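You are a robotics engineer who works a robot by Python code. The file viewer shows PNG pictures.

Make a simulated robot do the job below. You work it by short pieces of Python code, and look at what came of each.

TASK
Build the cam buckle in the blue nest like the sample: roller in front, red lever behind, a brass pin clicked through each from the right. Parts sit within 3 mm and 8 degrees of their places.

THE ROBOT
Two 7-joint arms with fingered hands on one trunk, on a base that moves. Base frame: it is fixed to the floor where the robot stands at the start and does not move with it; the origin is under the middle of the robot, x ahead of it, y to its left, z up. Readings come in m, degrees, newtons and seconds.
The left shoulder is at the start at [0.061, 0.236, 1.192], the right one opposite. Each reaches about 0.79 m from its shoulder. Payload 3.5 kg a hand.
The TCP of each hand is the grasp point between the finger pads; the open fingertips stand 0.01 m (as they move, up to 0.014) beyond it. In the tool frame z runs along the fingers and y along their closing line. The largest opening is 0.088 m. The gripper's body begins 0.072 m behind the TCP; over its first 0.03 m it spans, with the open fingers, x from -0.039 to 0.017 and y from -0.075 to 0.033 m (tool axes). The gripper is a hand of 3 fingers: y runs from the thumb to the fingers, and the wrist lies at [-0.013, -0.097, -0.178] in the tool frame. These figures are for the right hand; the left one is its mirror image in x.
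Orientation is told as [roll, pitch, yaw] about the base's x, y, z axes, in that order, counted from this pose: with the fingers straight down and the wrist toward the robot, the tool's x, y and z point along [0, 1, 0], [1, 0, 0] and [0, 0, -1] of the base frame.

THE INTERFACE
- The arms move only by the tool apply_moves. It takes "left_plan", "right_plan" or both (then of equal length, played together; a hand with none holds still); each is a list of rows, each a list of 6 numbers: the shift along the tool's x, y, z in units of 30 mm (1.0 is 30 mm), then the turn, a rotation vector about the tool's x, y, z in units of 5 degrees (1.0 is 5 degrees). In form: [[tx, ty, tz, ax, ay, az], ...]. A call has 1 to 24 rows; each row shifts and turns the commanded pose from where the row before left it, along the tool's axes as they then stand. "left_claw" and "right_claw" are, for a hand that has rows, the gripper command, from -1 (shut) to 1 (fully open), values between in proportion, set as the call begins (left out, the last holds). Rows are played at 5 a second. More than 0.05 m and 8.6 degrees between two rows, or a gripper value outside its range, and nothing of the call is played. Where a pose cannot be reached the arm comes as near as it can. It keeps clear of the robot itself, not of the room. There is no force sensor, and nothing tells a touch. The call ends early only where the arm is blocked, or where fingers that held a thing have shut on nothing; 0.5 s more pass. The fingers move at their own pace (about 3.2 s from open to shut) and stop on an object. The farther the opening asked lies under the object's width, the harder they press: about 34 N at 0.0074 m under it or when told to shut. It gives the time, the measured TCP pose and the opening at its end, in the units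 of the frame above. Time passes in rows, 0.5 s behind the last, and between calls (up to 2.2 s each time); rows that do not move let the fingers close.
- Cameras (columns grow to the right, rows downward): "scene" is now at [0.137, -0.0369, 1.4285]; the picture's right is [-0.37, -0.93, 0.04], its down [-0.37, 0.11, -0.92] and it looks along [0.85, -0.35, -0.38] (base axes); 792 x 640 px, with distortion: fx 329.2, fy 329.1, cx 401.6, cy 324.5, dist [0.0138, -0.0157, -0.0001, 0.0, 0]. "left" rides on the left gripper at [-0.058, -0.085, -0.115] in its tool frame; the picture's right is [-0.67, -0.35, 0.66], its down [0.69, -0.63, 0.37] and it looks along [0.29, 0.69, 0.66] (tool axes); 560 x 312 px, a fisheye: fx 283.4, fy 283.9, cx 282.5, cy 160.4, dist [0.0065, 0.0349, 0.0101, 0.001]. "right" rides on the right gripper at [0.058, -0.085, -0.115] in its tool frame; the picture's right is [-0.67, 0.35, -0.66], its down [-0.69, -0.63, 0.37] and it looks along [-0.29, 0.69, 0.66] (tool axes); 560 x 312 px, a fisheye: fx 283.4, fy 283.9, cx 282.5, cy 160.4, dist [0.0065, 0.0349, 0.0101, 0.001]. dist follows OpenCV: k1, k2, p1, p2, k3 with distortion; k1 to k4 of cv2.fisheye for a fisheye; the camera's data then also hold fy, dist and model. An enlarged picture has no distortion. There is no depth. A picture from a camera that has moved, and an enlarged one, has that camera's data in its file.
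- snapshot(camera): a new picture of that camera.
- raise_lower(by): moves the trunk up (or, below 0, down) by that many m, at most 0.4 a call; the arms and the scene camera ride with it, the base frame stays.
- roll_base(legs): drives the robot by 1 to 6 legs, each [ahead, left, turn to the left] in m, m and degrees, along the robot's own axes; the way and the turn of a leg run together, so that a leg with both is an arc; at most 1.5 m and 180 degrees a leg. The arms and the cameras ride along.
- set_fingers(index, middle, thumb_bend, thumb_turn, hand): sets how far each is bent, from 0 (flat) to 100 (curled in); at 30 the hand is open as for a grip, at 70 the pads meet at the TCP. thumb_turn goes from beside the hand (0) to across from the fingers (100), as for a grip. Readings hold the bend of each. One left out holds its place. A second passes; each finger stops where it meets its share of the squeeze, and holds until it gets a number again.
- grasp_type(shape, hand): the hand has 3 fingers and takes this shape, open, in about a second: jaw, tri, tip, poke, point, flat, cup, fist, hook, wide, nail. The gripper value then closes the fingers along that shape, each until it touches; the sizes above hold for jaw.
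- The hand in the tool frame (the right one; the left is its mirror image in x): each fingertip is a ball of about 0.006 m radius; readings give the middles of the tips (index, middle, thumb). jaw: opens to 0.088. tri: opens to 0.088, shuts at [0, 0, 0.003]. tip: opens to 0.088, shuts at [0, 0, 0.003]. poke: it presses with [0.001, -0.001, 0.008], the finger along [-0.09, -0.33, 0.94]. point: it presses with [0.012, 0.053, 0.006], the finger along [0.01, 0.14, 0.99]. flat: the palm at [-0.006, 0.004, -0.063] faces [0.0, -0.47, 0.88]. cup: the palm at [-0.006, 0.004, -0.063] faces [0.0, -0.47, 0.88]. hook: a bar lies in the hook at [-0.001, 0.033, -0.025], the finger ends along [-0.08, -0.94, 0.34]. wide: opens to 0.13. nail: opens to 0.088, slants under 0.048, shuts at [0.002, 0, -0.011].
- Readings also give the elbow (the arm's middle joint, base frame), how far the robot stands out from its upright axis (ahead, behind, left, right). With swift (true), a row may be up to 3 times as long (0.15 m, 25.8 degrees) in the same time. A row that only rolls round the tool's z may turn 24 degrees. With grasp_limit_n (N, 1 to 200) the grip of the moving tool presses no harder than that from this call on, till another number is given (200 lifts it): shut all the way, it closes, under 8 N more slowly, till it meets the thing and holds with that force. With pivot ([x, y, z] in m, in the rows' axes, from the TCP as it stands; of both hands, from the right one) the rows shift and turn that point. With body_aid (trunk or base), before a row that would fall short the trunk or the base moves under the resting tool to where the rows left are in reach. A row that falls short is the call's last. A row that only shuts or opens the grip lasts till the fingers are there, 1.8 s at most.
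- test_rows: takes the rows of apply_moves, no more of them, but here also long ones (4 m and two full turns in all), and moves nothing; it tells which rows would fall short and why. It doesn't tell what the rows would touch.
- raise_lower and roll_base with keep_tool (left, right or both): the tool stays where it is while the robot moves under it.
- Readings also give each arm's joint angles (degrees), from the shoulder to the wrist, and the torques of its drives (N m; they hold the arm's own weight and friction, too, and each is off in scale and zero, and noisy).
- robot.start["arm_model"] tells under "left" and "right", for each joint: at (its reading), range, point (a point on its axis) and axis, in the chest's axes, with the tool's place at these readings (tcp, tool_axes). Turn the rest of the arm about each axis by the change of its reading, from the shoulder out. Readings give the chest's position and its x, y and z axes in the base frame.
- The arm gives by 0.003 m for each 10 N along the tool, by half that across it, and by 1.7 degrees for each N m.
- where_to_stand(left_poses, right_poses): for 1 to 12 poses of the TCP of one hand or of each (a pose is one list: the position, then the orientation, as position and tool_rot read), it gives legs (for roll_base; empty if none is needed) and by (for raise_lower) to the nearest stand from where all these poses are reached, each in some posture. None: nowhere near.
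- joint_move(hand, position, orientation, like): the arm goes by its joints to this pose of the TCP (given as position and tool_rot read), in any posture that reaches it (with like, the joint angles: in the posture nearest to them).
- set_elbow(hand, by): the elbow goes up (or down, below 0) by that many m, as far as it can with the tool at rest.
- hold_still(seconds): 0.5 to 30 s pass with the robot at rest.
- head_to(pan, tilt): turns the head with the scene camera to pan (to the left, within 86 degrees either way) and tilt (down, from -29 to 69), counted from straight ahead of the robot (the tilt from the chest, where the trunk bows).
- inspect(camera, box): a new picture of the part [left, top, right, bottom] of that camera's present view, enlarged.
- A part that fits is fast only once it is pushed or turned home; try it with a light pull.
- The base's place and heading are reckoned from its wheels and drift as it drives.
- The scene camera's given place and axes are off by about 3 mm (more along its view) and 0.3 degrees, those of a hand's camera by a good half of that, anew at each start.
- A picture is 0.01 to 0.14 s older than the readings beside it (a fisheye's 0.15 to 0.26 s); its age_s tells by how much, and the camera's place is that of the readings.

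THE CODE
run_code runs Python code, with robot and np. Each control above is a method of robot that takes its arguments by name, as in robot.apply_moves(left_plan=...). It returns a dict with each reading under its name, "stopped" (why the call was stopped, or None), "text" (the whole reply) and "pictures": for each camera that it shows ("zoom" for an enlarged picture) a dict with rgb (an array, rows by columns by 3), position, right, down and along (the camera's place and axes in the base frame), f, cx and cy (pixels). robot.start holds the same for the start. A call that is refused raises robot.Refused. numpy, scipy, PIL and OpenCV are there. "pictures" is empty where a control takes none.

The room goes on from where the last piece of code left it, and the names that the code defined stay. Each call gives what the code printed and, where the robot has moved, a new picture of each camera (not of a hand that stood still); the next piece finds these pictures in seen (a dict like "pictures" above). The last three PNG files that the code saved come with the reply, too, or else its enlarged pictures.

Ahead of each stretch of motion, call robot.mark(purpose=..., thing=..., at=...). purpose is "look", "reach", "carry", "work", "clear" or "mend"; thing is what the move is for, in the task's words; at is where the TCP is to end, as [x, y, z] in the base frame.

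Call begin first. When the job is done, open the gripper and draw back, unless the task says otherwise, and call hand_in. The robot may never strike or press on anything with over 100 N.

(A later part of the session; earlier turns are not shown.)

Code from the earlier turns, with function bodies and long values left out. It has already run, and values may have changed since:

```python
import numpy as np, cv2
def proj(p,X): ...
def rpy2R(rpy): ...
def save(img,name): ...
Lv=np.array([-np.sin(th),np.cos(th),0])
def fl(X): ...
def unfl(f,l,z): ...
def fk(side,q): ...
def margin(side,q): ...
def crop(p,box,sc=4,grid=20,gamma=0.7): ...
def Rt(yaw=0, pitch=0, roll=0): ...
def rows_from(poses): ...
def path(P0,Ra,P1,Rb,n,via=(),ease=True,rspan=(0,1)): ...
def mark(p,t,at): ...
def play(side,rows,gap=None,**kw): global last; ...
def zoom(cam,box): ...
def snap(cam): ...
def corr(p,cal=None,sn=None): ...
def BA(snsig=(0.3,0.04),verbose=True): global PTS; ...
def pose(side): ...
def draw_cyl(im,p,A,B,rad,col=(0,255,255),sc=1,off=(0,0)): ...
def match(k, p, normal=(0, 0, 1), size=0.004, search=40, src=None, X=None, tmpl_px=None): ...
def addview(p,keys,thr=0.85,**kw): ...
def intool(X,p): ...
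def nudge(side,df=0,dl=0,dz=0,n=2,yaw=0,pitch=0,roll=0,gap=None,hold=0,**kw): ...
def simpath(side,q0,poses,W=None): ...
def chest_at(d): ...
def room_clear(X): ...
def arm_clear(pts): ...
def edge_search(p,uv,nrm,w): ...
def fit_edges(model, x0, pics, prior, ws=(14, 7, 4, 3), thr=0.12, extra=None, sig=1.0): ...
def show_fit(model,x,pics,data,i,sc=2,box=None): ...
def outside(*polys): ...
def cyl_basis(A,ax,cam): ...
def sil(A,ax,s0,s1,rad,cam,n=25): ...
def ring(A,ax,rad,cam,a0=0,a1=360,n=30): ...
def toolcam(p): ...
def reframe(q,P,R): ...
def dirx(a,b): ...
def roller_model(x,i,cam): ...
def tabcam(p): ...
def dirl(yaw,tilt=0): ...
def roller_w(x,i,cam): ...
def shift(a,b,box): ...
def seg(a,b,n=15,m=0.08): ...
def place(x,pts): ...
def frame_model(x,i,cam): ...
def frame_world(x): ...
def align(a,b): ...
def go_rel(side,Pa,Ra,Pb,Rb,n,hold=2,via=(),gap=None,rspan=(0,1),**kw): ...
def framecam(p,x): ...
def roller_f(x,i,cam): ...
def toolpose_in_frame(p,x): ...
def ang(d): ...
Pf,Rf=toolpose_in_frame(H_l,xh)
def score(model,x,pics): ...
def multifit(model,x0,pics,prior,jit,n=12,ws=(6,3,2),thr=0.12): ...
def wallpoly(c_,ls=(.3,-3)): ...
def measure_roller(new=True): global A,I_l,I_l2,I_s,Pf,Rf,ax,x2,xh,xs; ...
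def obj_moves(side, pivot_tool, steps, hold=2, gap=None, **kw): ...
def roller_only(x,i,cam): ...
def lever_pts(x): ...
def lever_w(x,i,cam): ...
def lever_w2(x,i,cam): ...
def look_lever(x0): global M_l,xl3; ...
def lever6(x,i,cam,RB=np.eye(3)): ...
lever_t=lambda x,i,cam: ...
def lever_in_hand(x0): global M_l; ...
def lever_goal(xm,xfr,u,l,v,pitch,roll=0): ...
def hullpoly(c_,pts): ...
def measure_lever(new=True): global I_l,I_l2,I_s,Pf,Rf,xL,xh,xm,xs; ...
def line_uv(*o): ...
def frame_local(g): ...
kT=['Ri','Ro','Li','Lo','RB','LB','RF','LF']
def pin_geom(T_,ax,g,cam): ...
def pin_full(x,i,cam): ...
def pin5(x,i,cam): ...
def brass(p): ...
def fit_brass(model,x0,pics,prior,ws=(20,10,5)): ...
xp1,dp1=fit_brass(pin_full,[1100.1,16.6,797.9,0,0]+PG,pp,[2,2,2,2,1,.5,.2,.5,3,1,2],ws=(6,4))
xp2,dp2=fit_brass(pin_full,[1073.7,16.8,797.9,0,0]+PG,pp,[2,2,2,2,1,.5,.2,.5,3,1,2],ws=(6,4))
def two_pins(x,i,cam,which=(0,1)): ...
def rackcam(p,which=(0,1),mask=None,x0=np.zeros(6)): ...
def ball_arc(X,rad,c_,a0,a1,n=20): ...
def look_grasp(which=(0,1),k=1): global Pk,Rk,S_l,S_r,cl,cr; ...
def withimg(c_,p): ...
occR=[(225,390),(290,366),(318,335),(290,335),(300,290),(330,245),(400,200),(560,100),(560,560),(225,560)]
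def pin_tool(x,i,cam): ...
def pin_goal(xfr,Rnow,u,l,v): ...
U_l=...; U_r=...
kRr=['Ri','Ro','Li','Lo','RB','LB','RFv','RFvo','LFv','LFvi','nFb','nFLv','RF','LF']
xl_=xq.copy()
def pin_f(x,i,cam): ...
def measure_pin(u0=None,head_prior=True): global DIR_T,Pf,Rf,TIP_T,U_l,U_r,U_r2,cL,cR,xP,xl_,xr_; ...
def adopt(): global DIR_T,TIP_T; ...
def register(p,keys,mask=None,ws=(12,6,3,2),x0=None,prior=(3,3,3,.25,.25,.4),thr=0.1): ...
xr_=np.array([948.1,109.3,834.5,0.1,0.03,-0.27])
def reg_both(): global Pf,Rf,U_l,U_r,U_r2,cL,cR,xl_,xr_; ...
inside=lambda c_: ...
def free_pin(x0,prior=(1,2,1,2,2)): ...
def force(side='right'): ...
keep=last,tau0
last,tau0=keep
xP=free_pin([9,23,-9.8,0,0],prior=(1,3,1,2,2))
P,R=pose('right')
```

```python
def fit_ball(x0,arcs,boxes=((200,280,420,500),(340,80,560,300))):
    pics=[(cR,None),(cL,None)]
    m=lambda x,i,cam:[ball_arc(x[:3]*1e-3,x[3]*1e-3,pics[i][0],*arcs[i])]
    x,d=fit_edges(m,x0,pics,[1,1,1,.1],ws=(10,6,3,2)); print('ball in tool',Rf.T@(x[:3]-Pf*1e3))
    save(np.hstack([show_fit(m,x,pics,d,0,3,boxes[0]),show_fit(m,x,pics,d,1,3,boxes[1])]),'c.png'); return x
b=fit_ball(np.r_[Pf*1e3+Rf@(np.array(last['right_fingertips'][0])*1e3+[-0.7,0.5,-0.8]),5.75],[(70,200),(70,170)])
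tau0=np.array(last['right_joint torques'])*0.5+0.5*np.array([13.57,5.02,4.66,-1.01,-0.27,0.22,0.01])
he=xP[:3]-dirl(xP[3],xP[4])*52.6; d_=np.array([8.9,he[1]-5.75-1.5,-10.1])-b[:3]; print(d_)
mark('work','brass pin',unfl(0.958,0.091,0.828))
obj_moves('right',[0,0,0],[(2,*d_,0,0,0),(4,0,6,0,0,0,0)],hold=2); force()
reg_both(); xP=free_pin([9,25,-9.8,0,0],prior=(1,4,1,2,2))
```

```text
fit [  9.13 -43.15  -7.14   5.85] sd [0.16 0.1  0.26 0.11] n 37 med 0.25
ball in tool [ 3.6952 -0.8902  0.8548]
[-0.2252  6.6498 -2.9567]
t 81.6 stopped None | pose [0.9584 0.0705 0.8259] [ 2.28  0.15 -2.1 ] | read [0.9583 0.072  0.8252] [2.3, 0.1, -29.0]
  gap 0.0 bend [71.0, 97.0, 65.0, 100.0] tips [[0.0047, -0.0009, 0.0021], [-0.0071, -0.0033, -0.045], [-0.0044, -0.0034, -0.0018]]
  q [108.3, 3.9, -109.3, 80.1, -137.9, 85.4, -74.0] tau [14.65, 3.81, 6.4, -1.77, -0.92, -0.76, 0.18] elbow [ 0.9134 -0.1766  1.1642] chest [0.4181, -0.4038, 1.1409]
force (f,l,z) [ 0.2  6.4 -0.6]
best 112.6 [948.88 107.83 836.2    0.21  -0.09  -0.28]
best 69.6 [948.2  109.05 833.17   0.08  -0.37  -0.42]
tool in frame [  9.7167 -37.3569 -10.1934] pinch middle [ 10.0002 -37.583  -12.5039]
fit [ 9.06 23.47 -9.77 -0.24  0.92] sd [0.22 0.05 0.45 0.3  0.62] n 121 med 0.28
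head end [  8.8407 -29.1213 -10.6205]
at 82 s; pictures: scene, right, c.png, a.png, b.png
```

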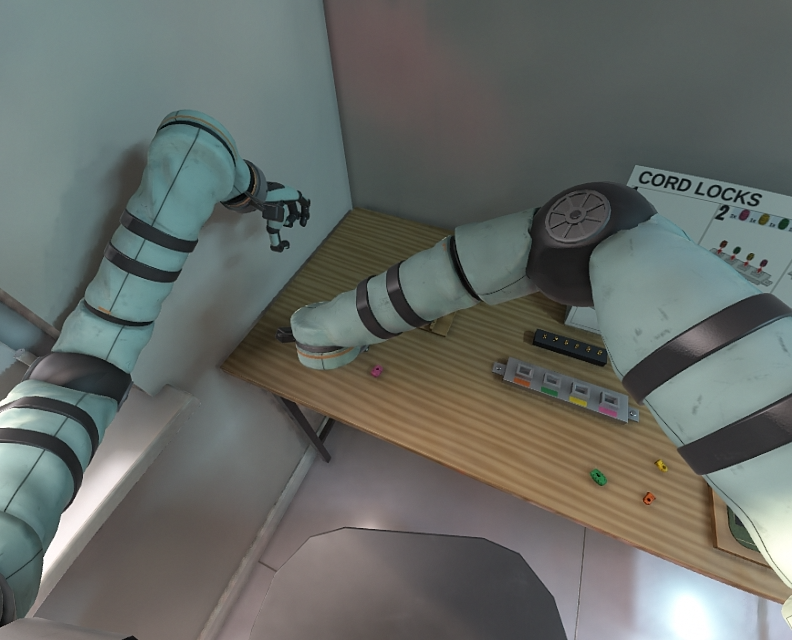

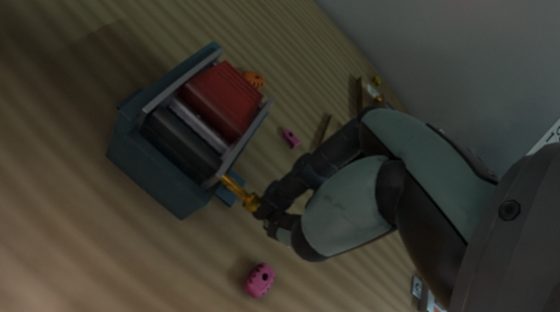

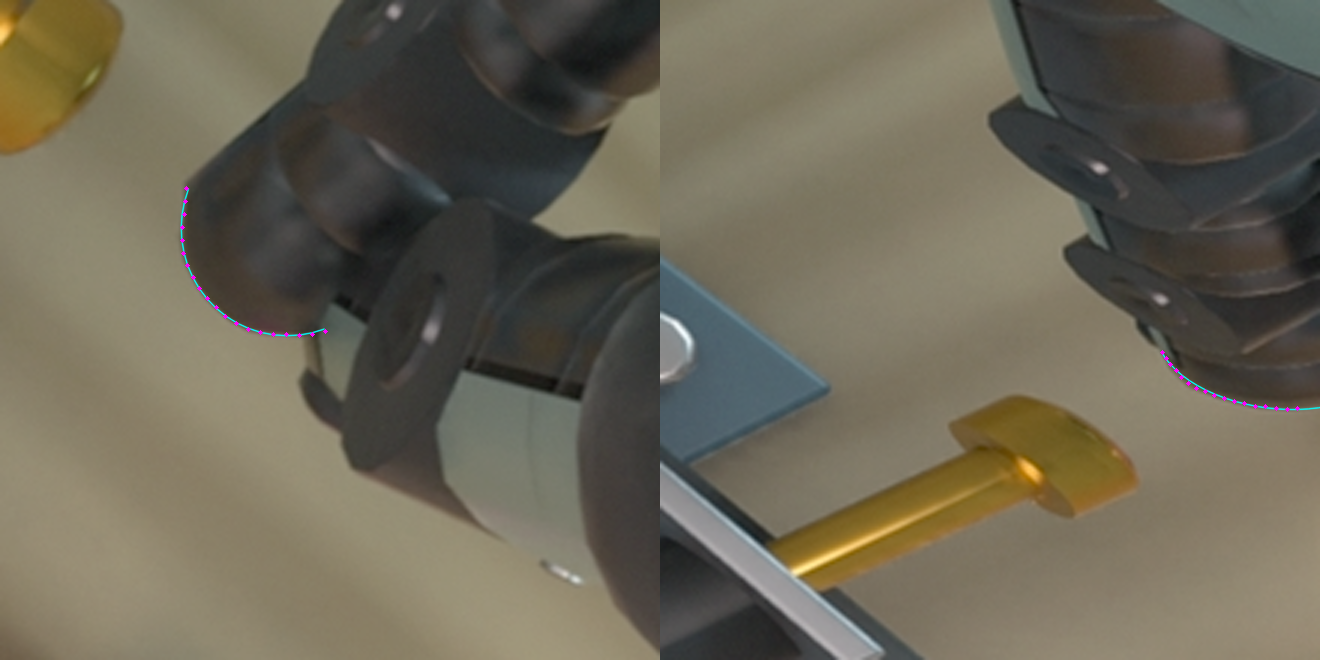

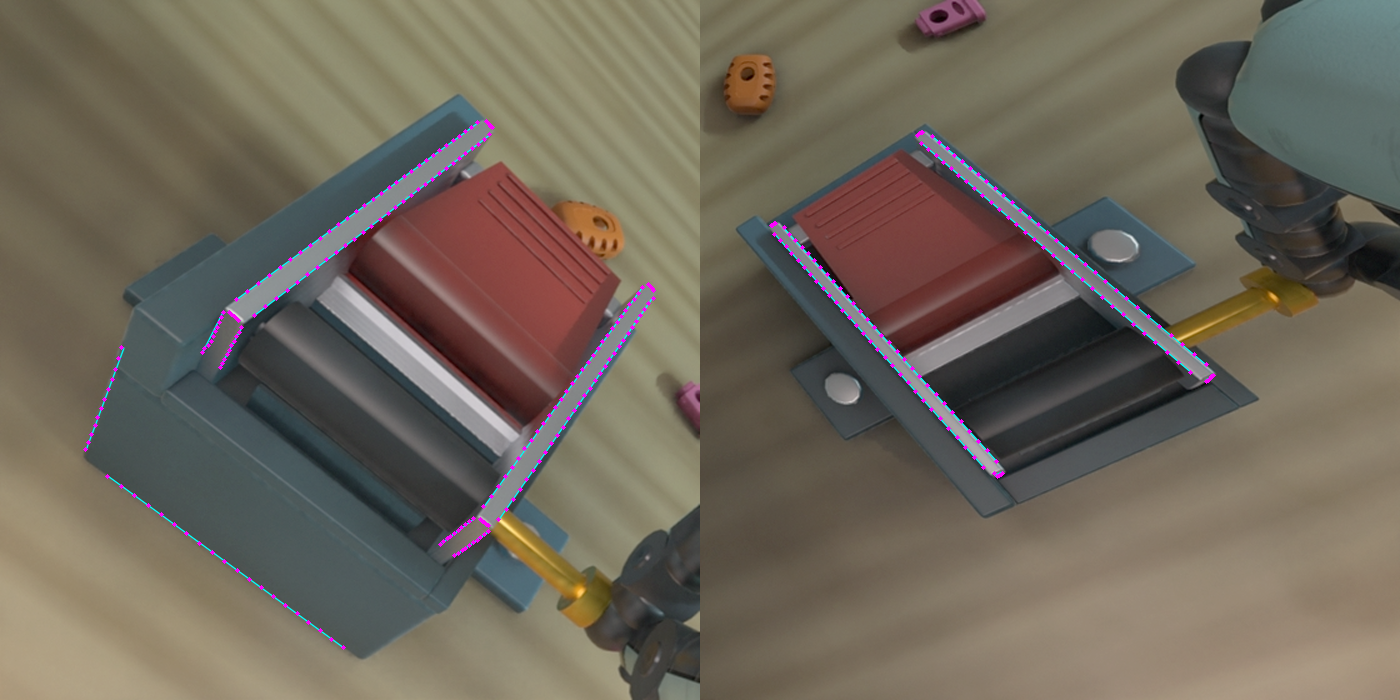

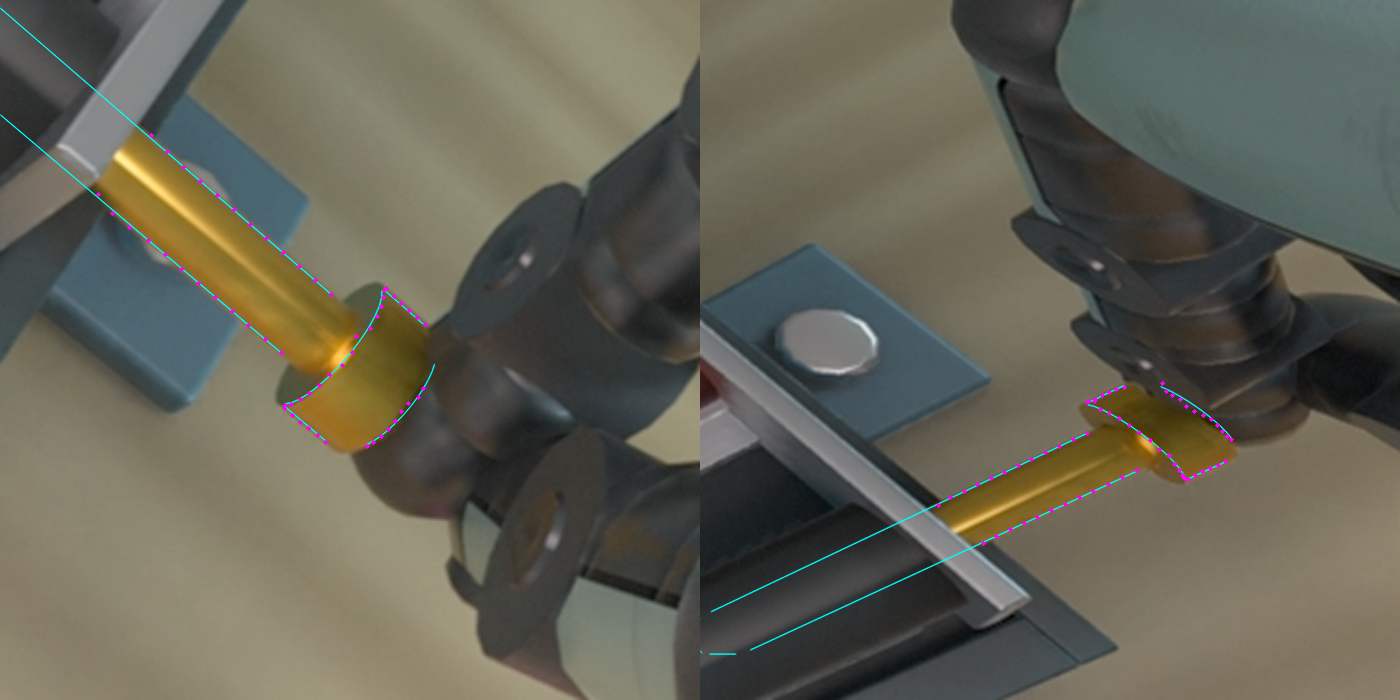

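```python
obj_moves('right',[0,0,0],[(4,0,5,0.2,0,0,0)],hold=1); force()
reg_both(); xP=free_pin([9,(Pf[1]*1e3+37.36+23.47),-9.8,0,0],prior=(1,3,1,2,2))
```

```text
t 82.9 stopped None | pose [0.9571 0.0752 0.8248] [ 2.4   0.1  -2.07] | read [0.9587 0.0768 0.8251] [2.3, 0.1, -29.0]
  gap 0.0 bend [71.0, 97.0, 66.0, 100.0] tips [[0.0043, -0.0009, 0.003], [-0.0071, -0.0033, -0.045], [-0.0046, -0.0035, -0.0018]]
  q [108.3, 3.2, -109.1, 78.8, -137.4, 85.4, -74.7] tau [15.18, 2.87, 6.67, -1.74, -1.03, -0.92, 0.24] elbow [ 0.9108 -0.1728  1.1657] chest [0.418, -0.404, 1.141]
force (f,l,z) [-0.5  7.6 -0.1]
best 111.6 [947.02 108.01 835.01   0.43  -0.13  -0.22]
best 69.6 [948.21 109.08 833.23   0.08  -0.37  -0.43]
tool in frame [ 10.1732 -32.8355 -10.0263] pinch middle [ 10.4571 -33.0659 -12.3363]
fit [ 9.07 27.57 -9.63  0.24  1.03] sd [0.3  0.05 0.53 0.39 0.7 ] n 108 med 0.31
head end [  9.2839 -25.0161 -10.5743]
at 83 s; pictures: scene, right, a.png, b.png
```

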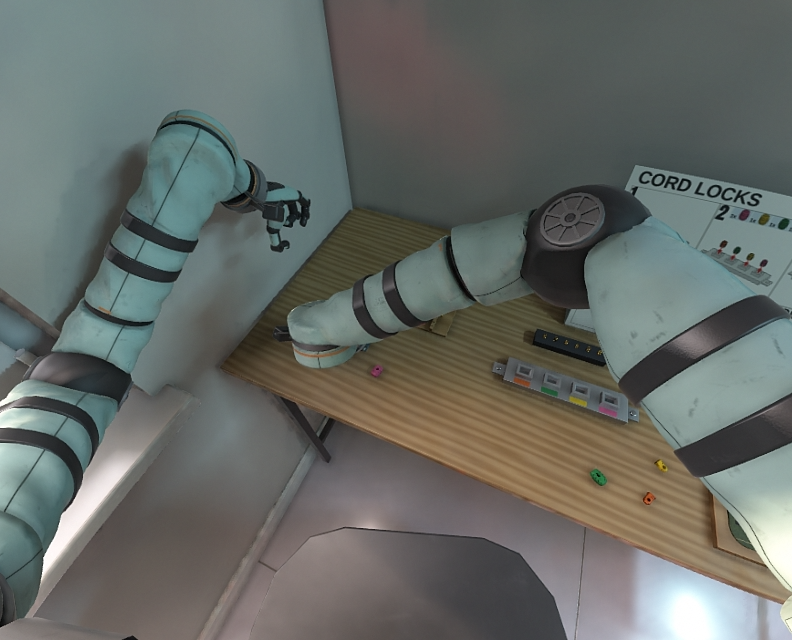

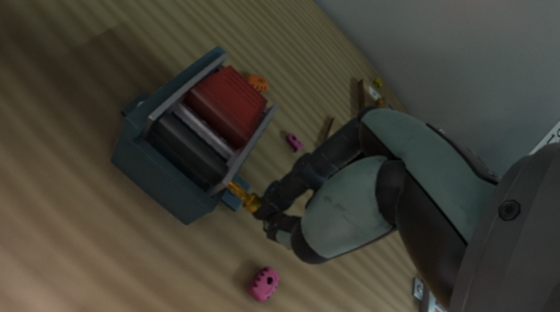

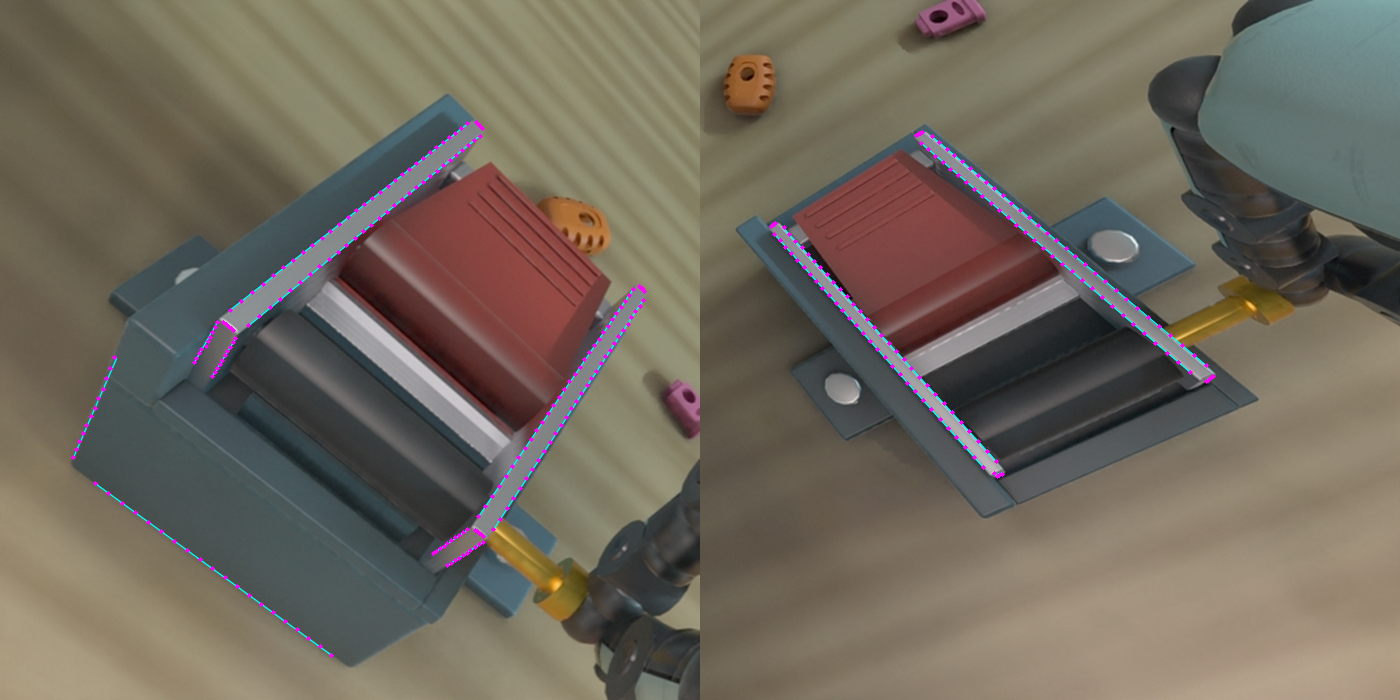

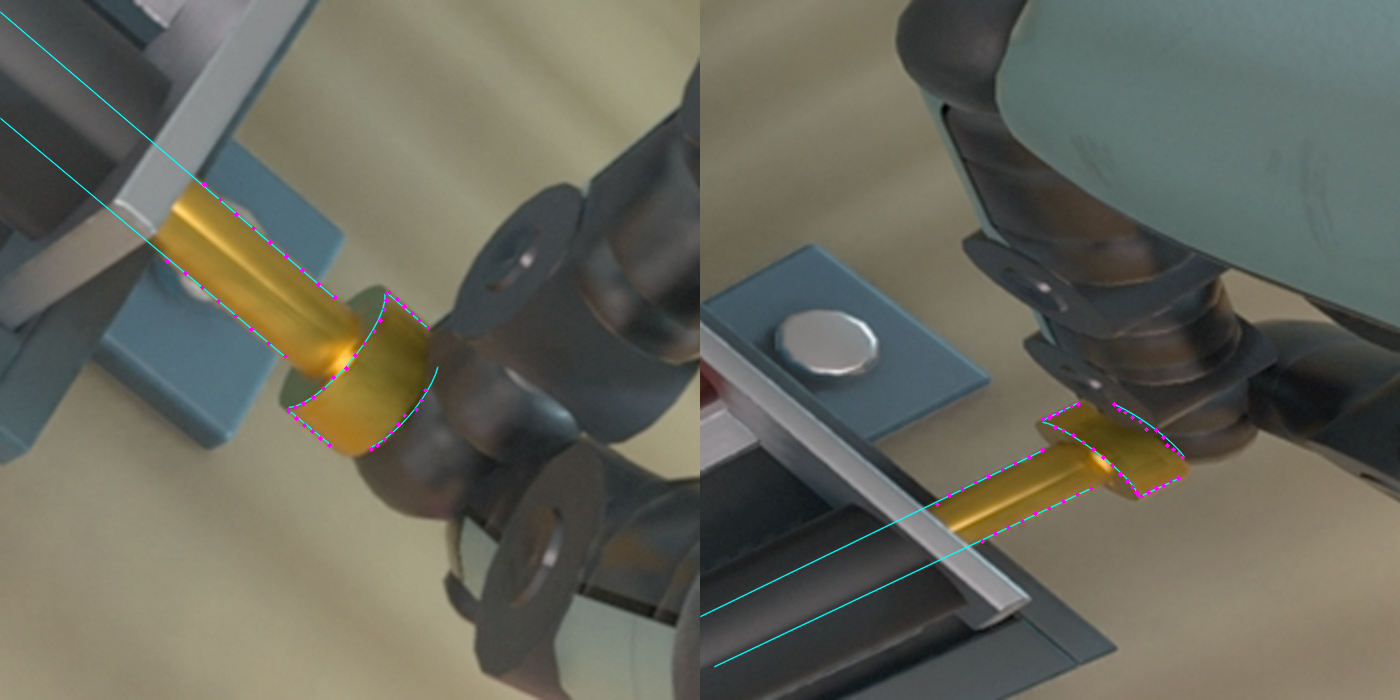

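```python
obj_moves('right',[0,0,0],[(6,0,15,0.2,0,0,0),(4,0,5.5,0,0,0,0)],hold=1); force()
reg_both(); xP=free_pin([9,(Pf[1]*1e3+60.3),-9.8,0,0],prior=(.3,3,.3,.3,.3))
V_l=zoom('left',[480,185,560,265]); V_r=zoom('right',[215,160,308,253]); V_s=zoom('scene',[320,320,390,376])
save(np.hstack([crop(V_l,(0,0,560,560),1,0),crop(V_r,(0,0,560,560),1,0,0.6),crop(V_s,(100,40,660,600),1,0,0.6)]),'c.png')
```

```text
t 85.1 stopped None | pose [0.9578 0.0909 0.8256] [ 2.32  0.2  -2.21] | read [0.9586 0.0918 0.8257] [2.4, 0.2, -29.3]
  gap 0.0 bend [71.0, 97.0, 67.0, 100.0] tips [[0.005, -0.002, 0.0016], [-0.0071, -0.0033, -0.045], [-0.0046, -0.0035, -0.0018]]
  q [107.8, -0.1, -108.6, 72.6, -135.7, 85.0, -77.7] tau [15.95, 1.69, 8.75, -2.31, -1.71, -2.41, 0.48] elbow [ 0.8981 -0.1622  1.1587] chest [0.4171, -0.4061, 1.1424]
force (f,l,z) [ 0.1 16.8 -2.3]
best 95.2 [947.66 106.89 835.54   0.49  -0.18  -0.27]
best 68.0 [947.05 108.74 834.37   0.08  -0.39  -0.47]
tool in frame [ 10.2303 -16.0184  -9.8342] pinch middle [ 10.5079 -16.2548 -12.1444]
fit [ 8.92 44.24 -9.79 -0.1  -0.04] sd [0.24 0.11 0.25 0.27 0.27] n 29 med 0.8
head end [ 8.8271 -8.3571 -9.7548]
at 85 s; pictures: scene, right, a.png, b.png, c.png
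```

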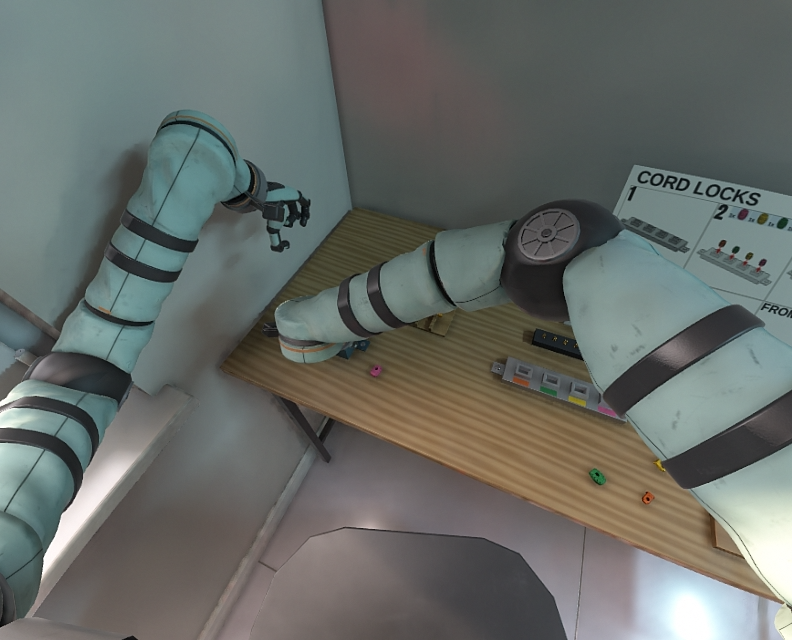

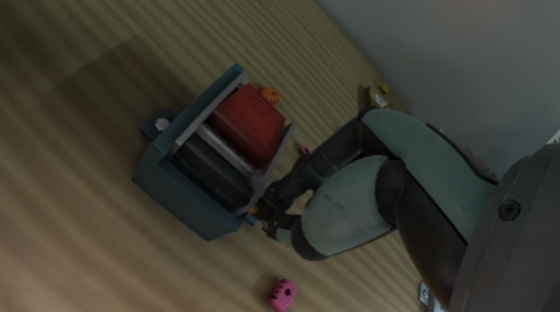

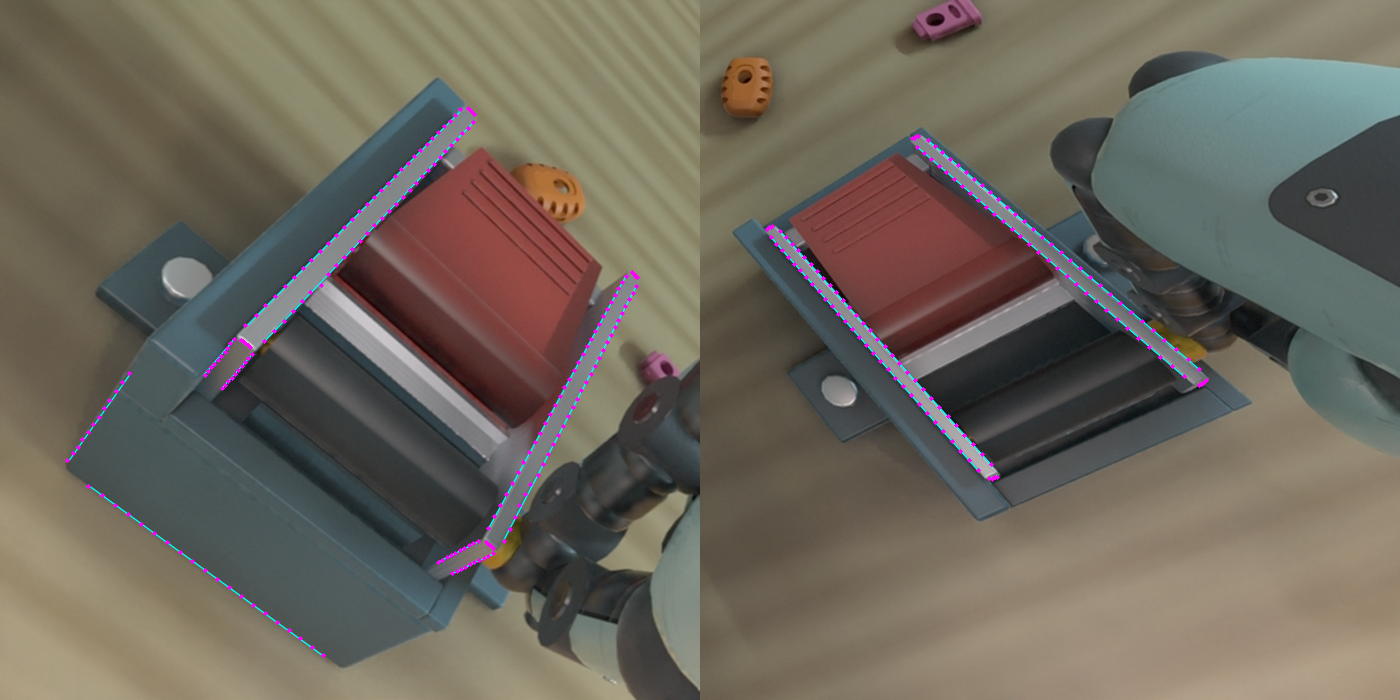

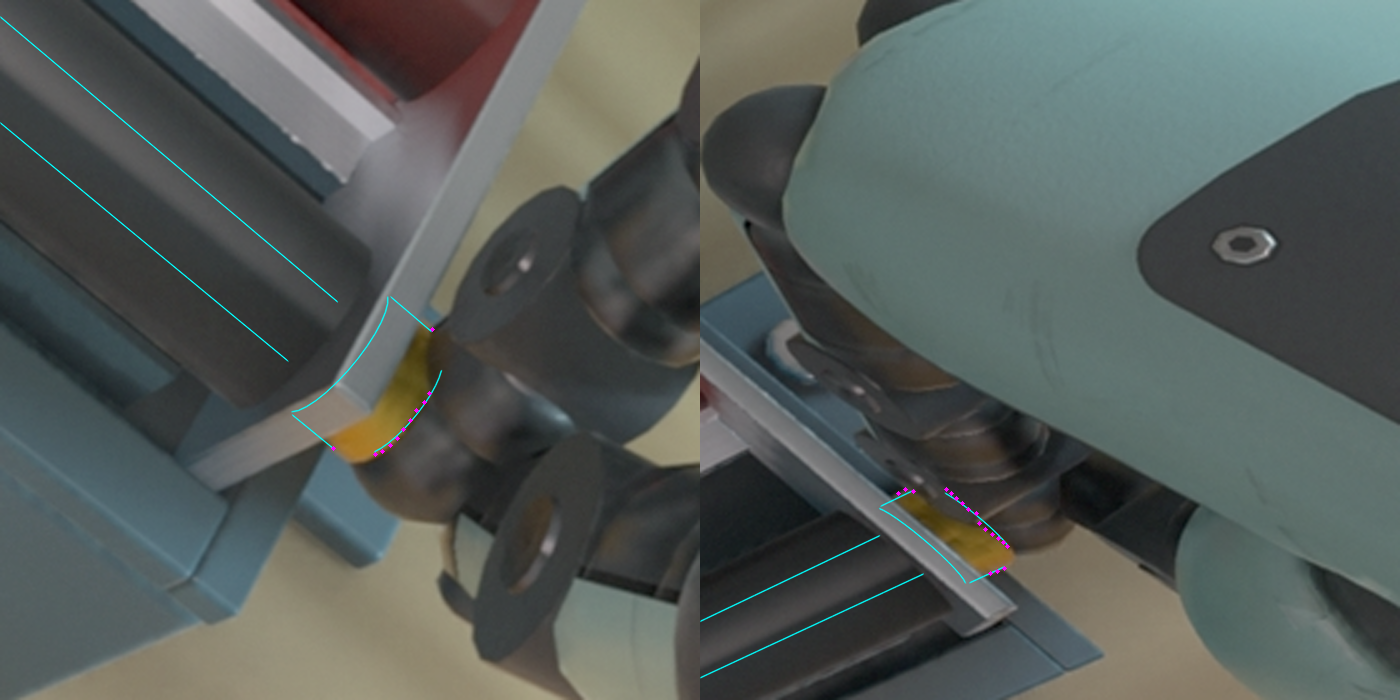

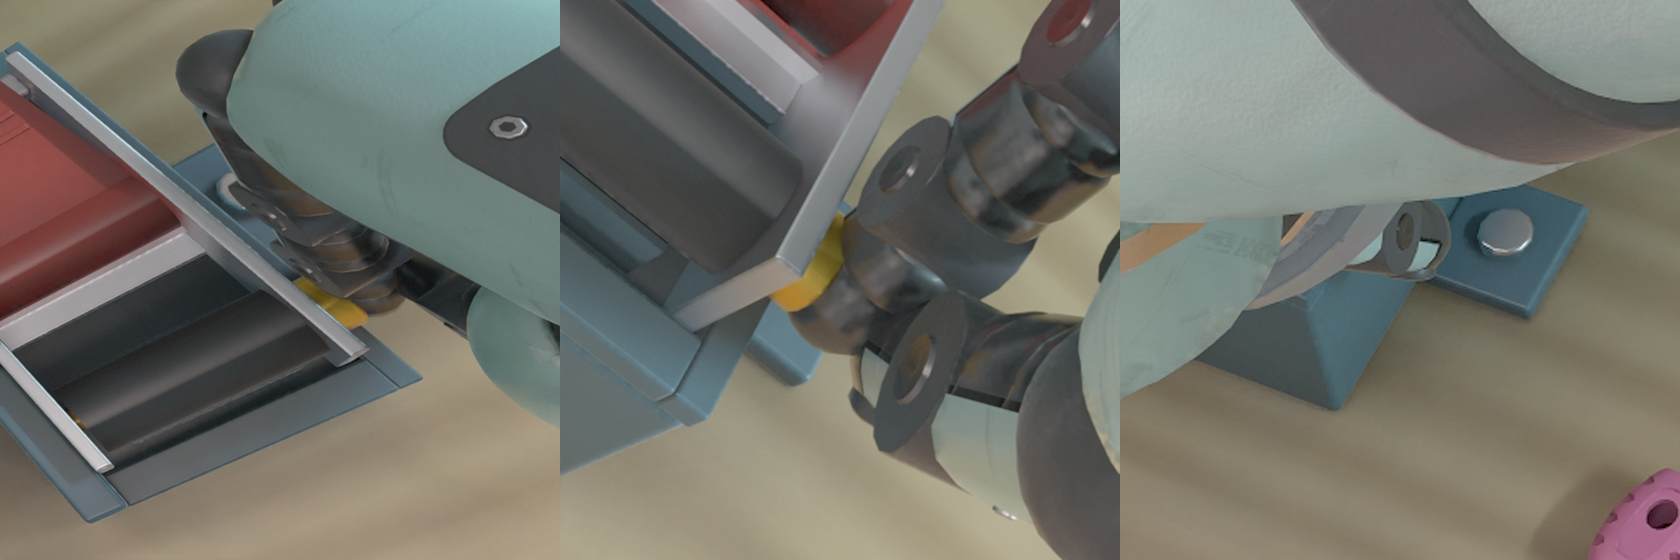

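```python
import inspect as _i
force()
reg_both()
x=free_pin(np.array([8.83,44.2,-9.9,0,0]))
print(x)
save(np.hstack([U_r['rgb'],cv2.resize(U_l['rgb'],(U_r['rgb'].shape[1],U_r['rgb'].shape[0]))]),'c.png')
print(last['text'])
```

```text
force (f,l,z) [ 0.1 16.8 -2.3]
best 95.6 [947.66 106.89 835.54   0.49  -0.18  -0.27]
best 68.2 [947.05 108.74 834.37   0.08  -0.39  -0.47]
tool in frame [ 10.2284 -16.0181  -9.8349] pinch middle [ 10.506  -16.2543 -12.1451]
fit [-8.73 42.19 -9.78 19.97 -0.36] sd [0.16 0.16 0.37 0.28 0.64] n 59 med 0.96
head end [ 9.2283 -7.2504 -9.4531]
[-8.7314 42.1874 -9.7848 19.965  -0.3614]
time_s: 85.1
left_position: [1.0089, -0.2772, 0.9779]
left_tool_rot: [-0.2, -0.1, -23.2]
left_finger_gap: 0.0445
left_shape: nail
left_bend: [56.0, 93.0, 38.0, 100.0]
left_fingertips: [[0.0002, 0.0284, -0.0107], [0.0075, -0.0032, -0.04], [-0.0012, -0.0298, -0.0109]]
left_joint angles: [52.3, 39.4, -13.3, 100.5, 80.0, -113.1, 56.8]
left_joint torques: [11.54, 4.74, 2.74, 3.42, 0.17, -0.13, -0.06]
left_elbow: [0.7445, -0.0658, 0.9995]
right_position: [0.8958, -0.3534, 0.8257]
right_tool_rot: [2.4, 0.2, -29.3]
right_finger_gap: 0.0
right_shape: tip
right_bend: [71.0, 97.0, 67.0, 100.0]
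right_fingertips: [[0.005, -0.002, 0.0016], [-0.0071, -0.0033, -0.045], [-0.0046, -0.0035, -0.0018]]
right_joint angles: [107.8, -0.1, -108.6, 72.6, -135.7, 85.0, -77.7]
right_joint torques: [15.95, 1.69, 8.75, -2.31, -1.71, -2.41, 0.48]
right_elbow: [0.7266, -0.5523, 1.1587]
right joints allow a turn about the tool's z of: [10.0, -80.0]
trunk travel left (down, up): [-0.219, 0.235]
robot x, y, heading: [0.3993, -0.4022, -8.7]
stands out: [0.641, 0.255, 0.46, 0.316]
chest position: [0.4171, -0.4061, 1.1424]
chest axes: [[0.9776, -0.1487, -0.1488], [0.1506, 0.9886, 0.0015], [0.1469, -0.0239, 0.9889]]
head pan, tilt: [4.1, 45.0]
at 85 s; pictures: a.png, b.png, c.png
```

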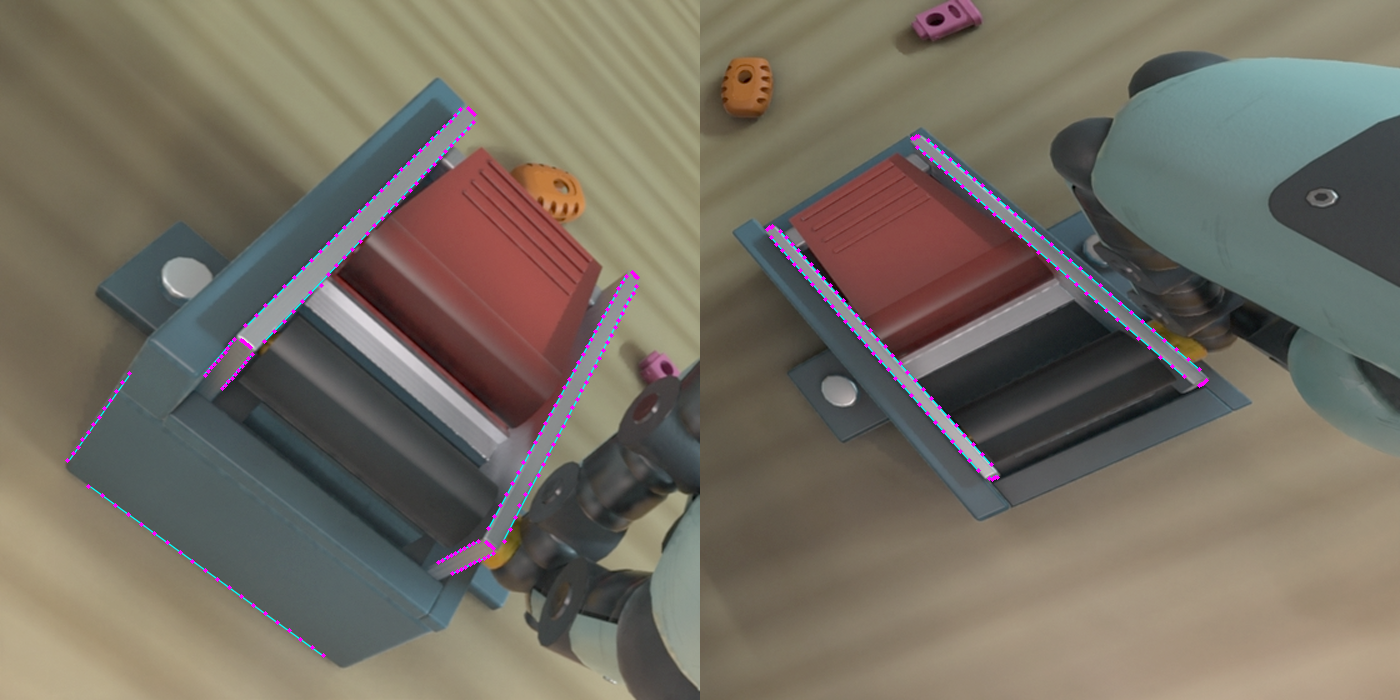

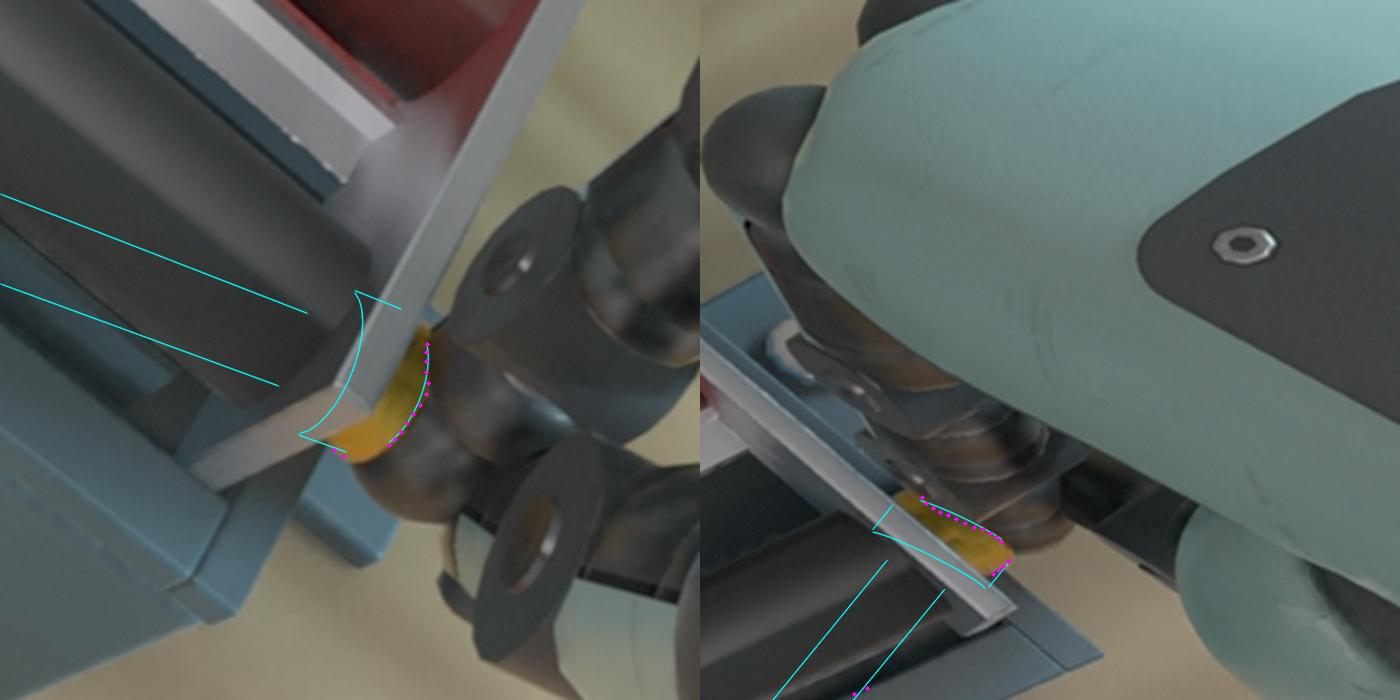

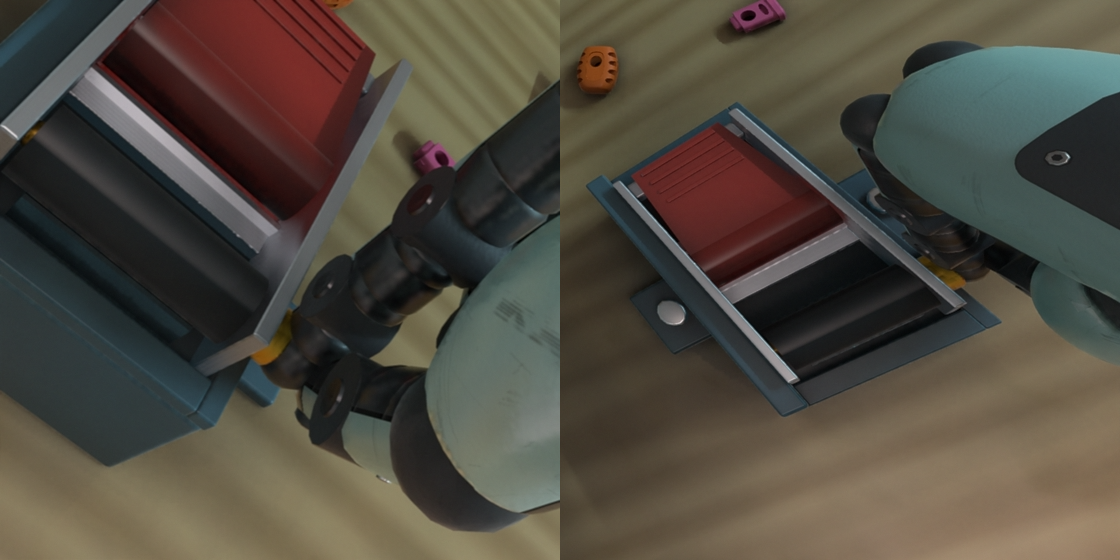

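```python
B0=zoom('left',[495,210,530,240]); 
P,R=pose('right'); mark('work','brass pin (front)',P+unfl(0,0.004,0))
play('right',rows_from(path(P,R,P+unfl(0,0.004,0),R,2))+[[0.]*6]*2)
force()
B1=zoom('left',[495,210,530,240])
save(np.hstack([crop(B0,(0,0,B0['rgb'].shape[1],B0['rgb'].shape[0]),1.25,40),crop(B1,(0,0,B1['rgb'].shape[1],B1['rgb'].shape[0]),1.25,40)]),'a.png')
```

```text
t 86.0 stopped None | pose [0.9589 0.0921 0.8256] [ 2.26  0.25 -2.42] | read [0.9586 0.0921 0.8259] [2.3, 0.1, -29.4]
  gap 0.0 bend [71.0, 97.0, 67.0, 100.0] tips [[0.005, -0.002, 0.0016], [-0.0071, -0.0033, -0.045], [-0.0037, -0.0031, 0.0001]]
  q [107.8, -0.6, -108.6, 71.8, -135.4, 85.1, -78.2] tau [18.49, -0.06, 11.4, -3.8, -2.78, -3.92, 0.73] elbow [ 0.8985 -0.1588  1.1572] chest [0.4159, -0.4077, 1.1429]
force (f,l,z) [ 0.5 26.8 -1.2]
at 86 s; pictures: scene, a.png
```

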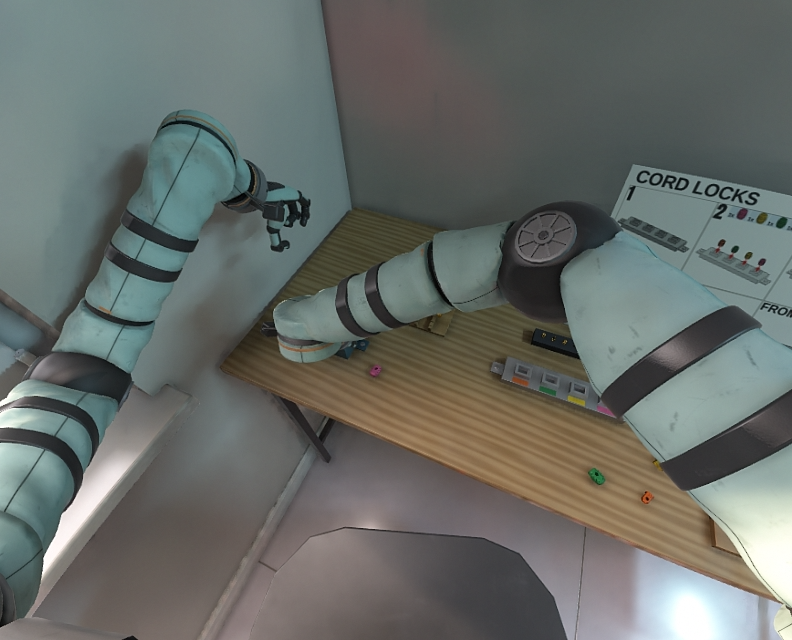

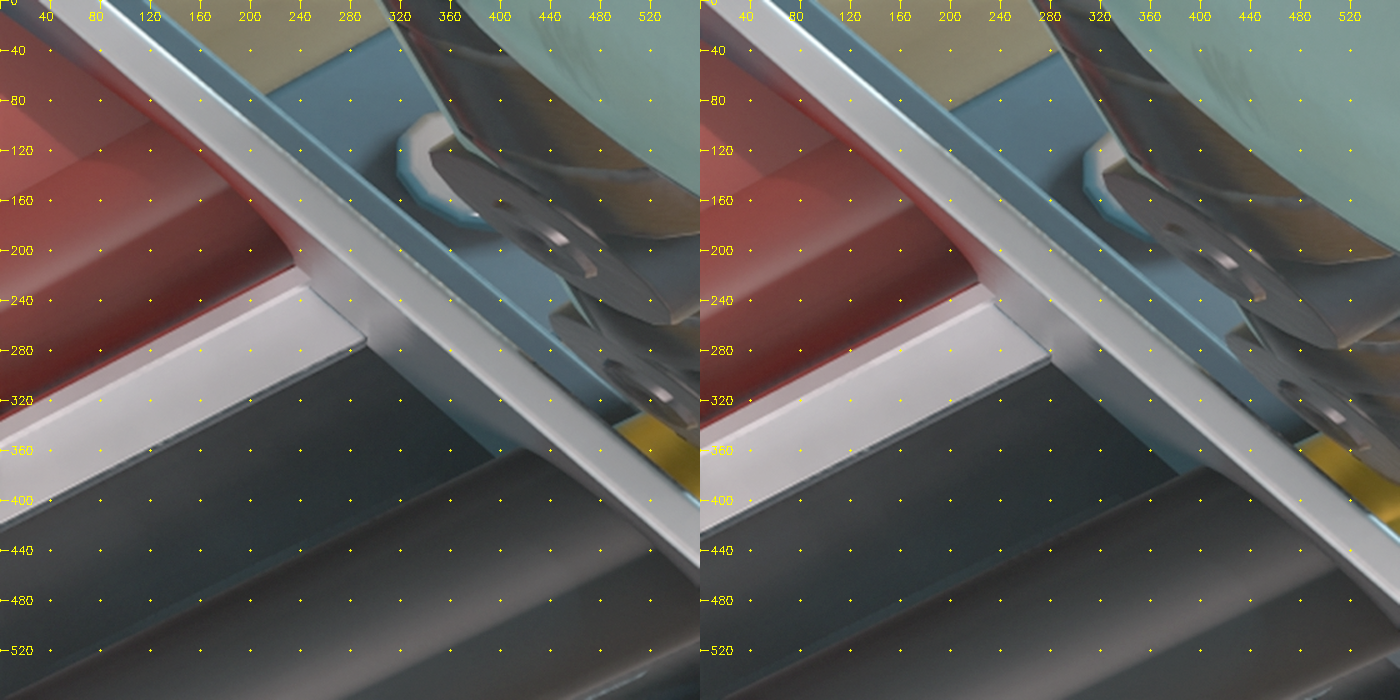

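```python
P,R=pose('right'); mark('clear','brass pin (front)',P+unfl(0,-0.012,0))
play('right',rows_from(path(P,R,P+unfl(0,-0.022,0),R,3)))
force()
print(xp1,xp2)
Pr=np.array(last['right_position']); Rr_=rpy2R(last['right_tool_rot'])
print(fl(Pr))
reg_both()
save(np.hstack([U_r['rgb'],U_l['rgb']]),'c.png')
```

```text
t 87.1 stopped None | pose [0.9564 0.08   0.8251] [ 2.36  0.04 -2.05] | read [0.9578 0.0803 0.8249] [2.5, 0.2, -29.0]
  gap 0.0 bend [71.0, 97.0, 67.0, 100.0] tips [[0.0055, -0.0001, 0.0034], [-0.0071, -0.0033, -0.045], [-0.0037, -0.0031, 0.0001]]
  q [107.8, 3.0, -108.2, 78.2, -138.5, 86.3, -75.6] tau [13.1, 4.47, 4.68, -1.34, -0.26, 0.29, 0.0] elbow [ 0.9128 -0.1717  1.1614] chest [0.4184, -0.4035, 1.1404]
force (f,l,z) [ 0.3  0.3 -1.1]
[1100.0475   16.3381  797.8061   -0.2246    0.1957    2.4164    1.0158    2.9086   47.004     4.8209    5.595 ] [1073.7651   16.588   798.0287   -0.3043    0.4388    2.4268    0.8576    3.0314   47.0581    4.8688    5.5946]
[0.9578 0.0803 0.8249]
best 110.3 [948.07 106.4  835.55   0.22  -0.17  -0.42]
best 67.6 [948.01 106.78 833.78   0.09  -0.43  -0.45]
tool in frame [  8.5302 -26.3558 -10.3676] pinch middle [  8.8156 -26.5783 -12.6782]
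at 87 s; pictures: scene, right, left, a.png, c.png
```

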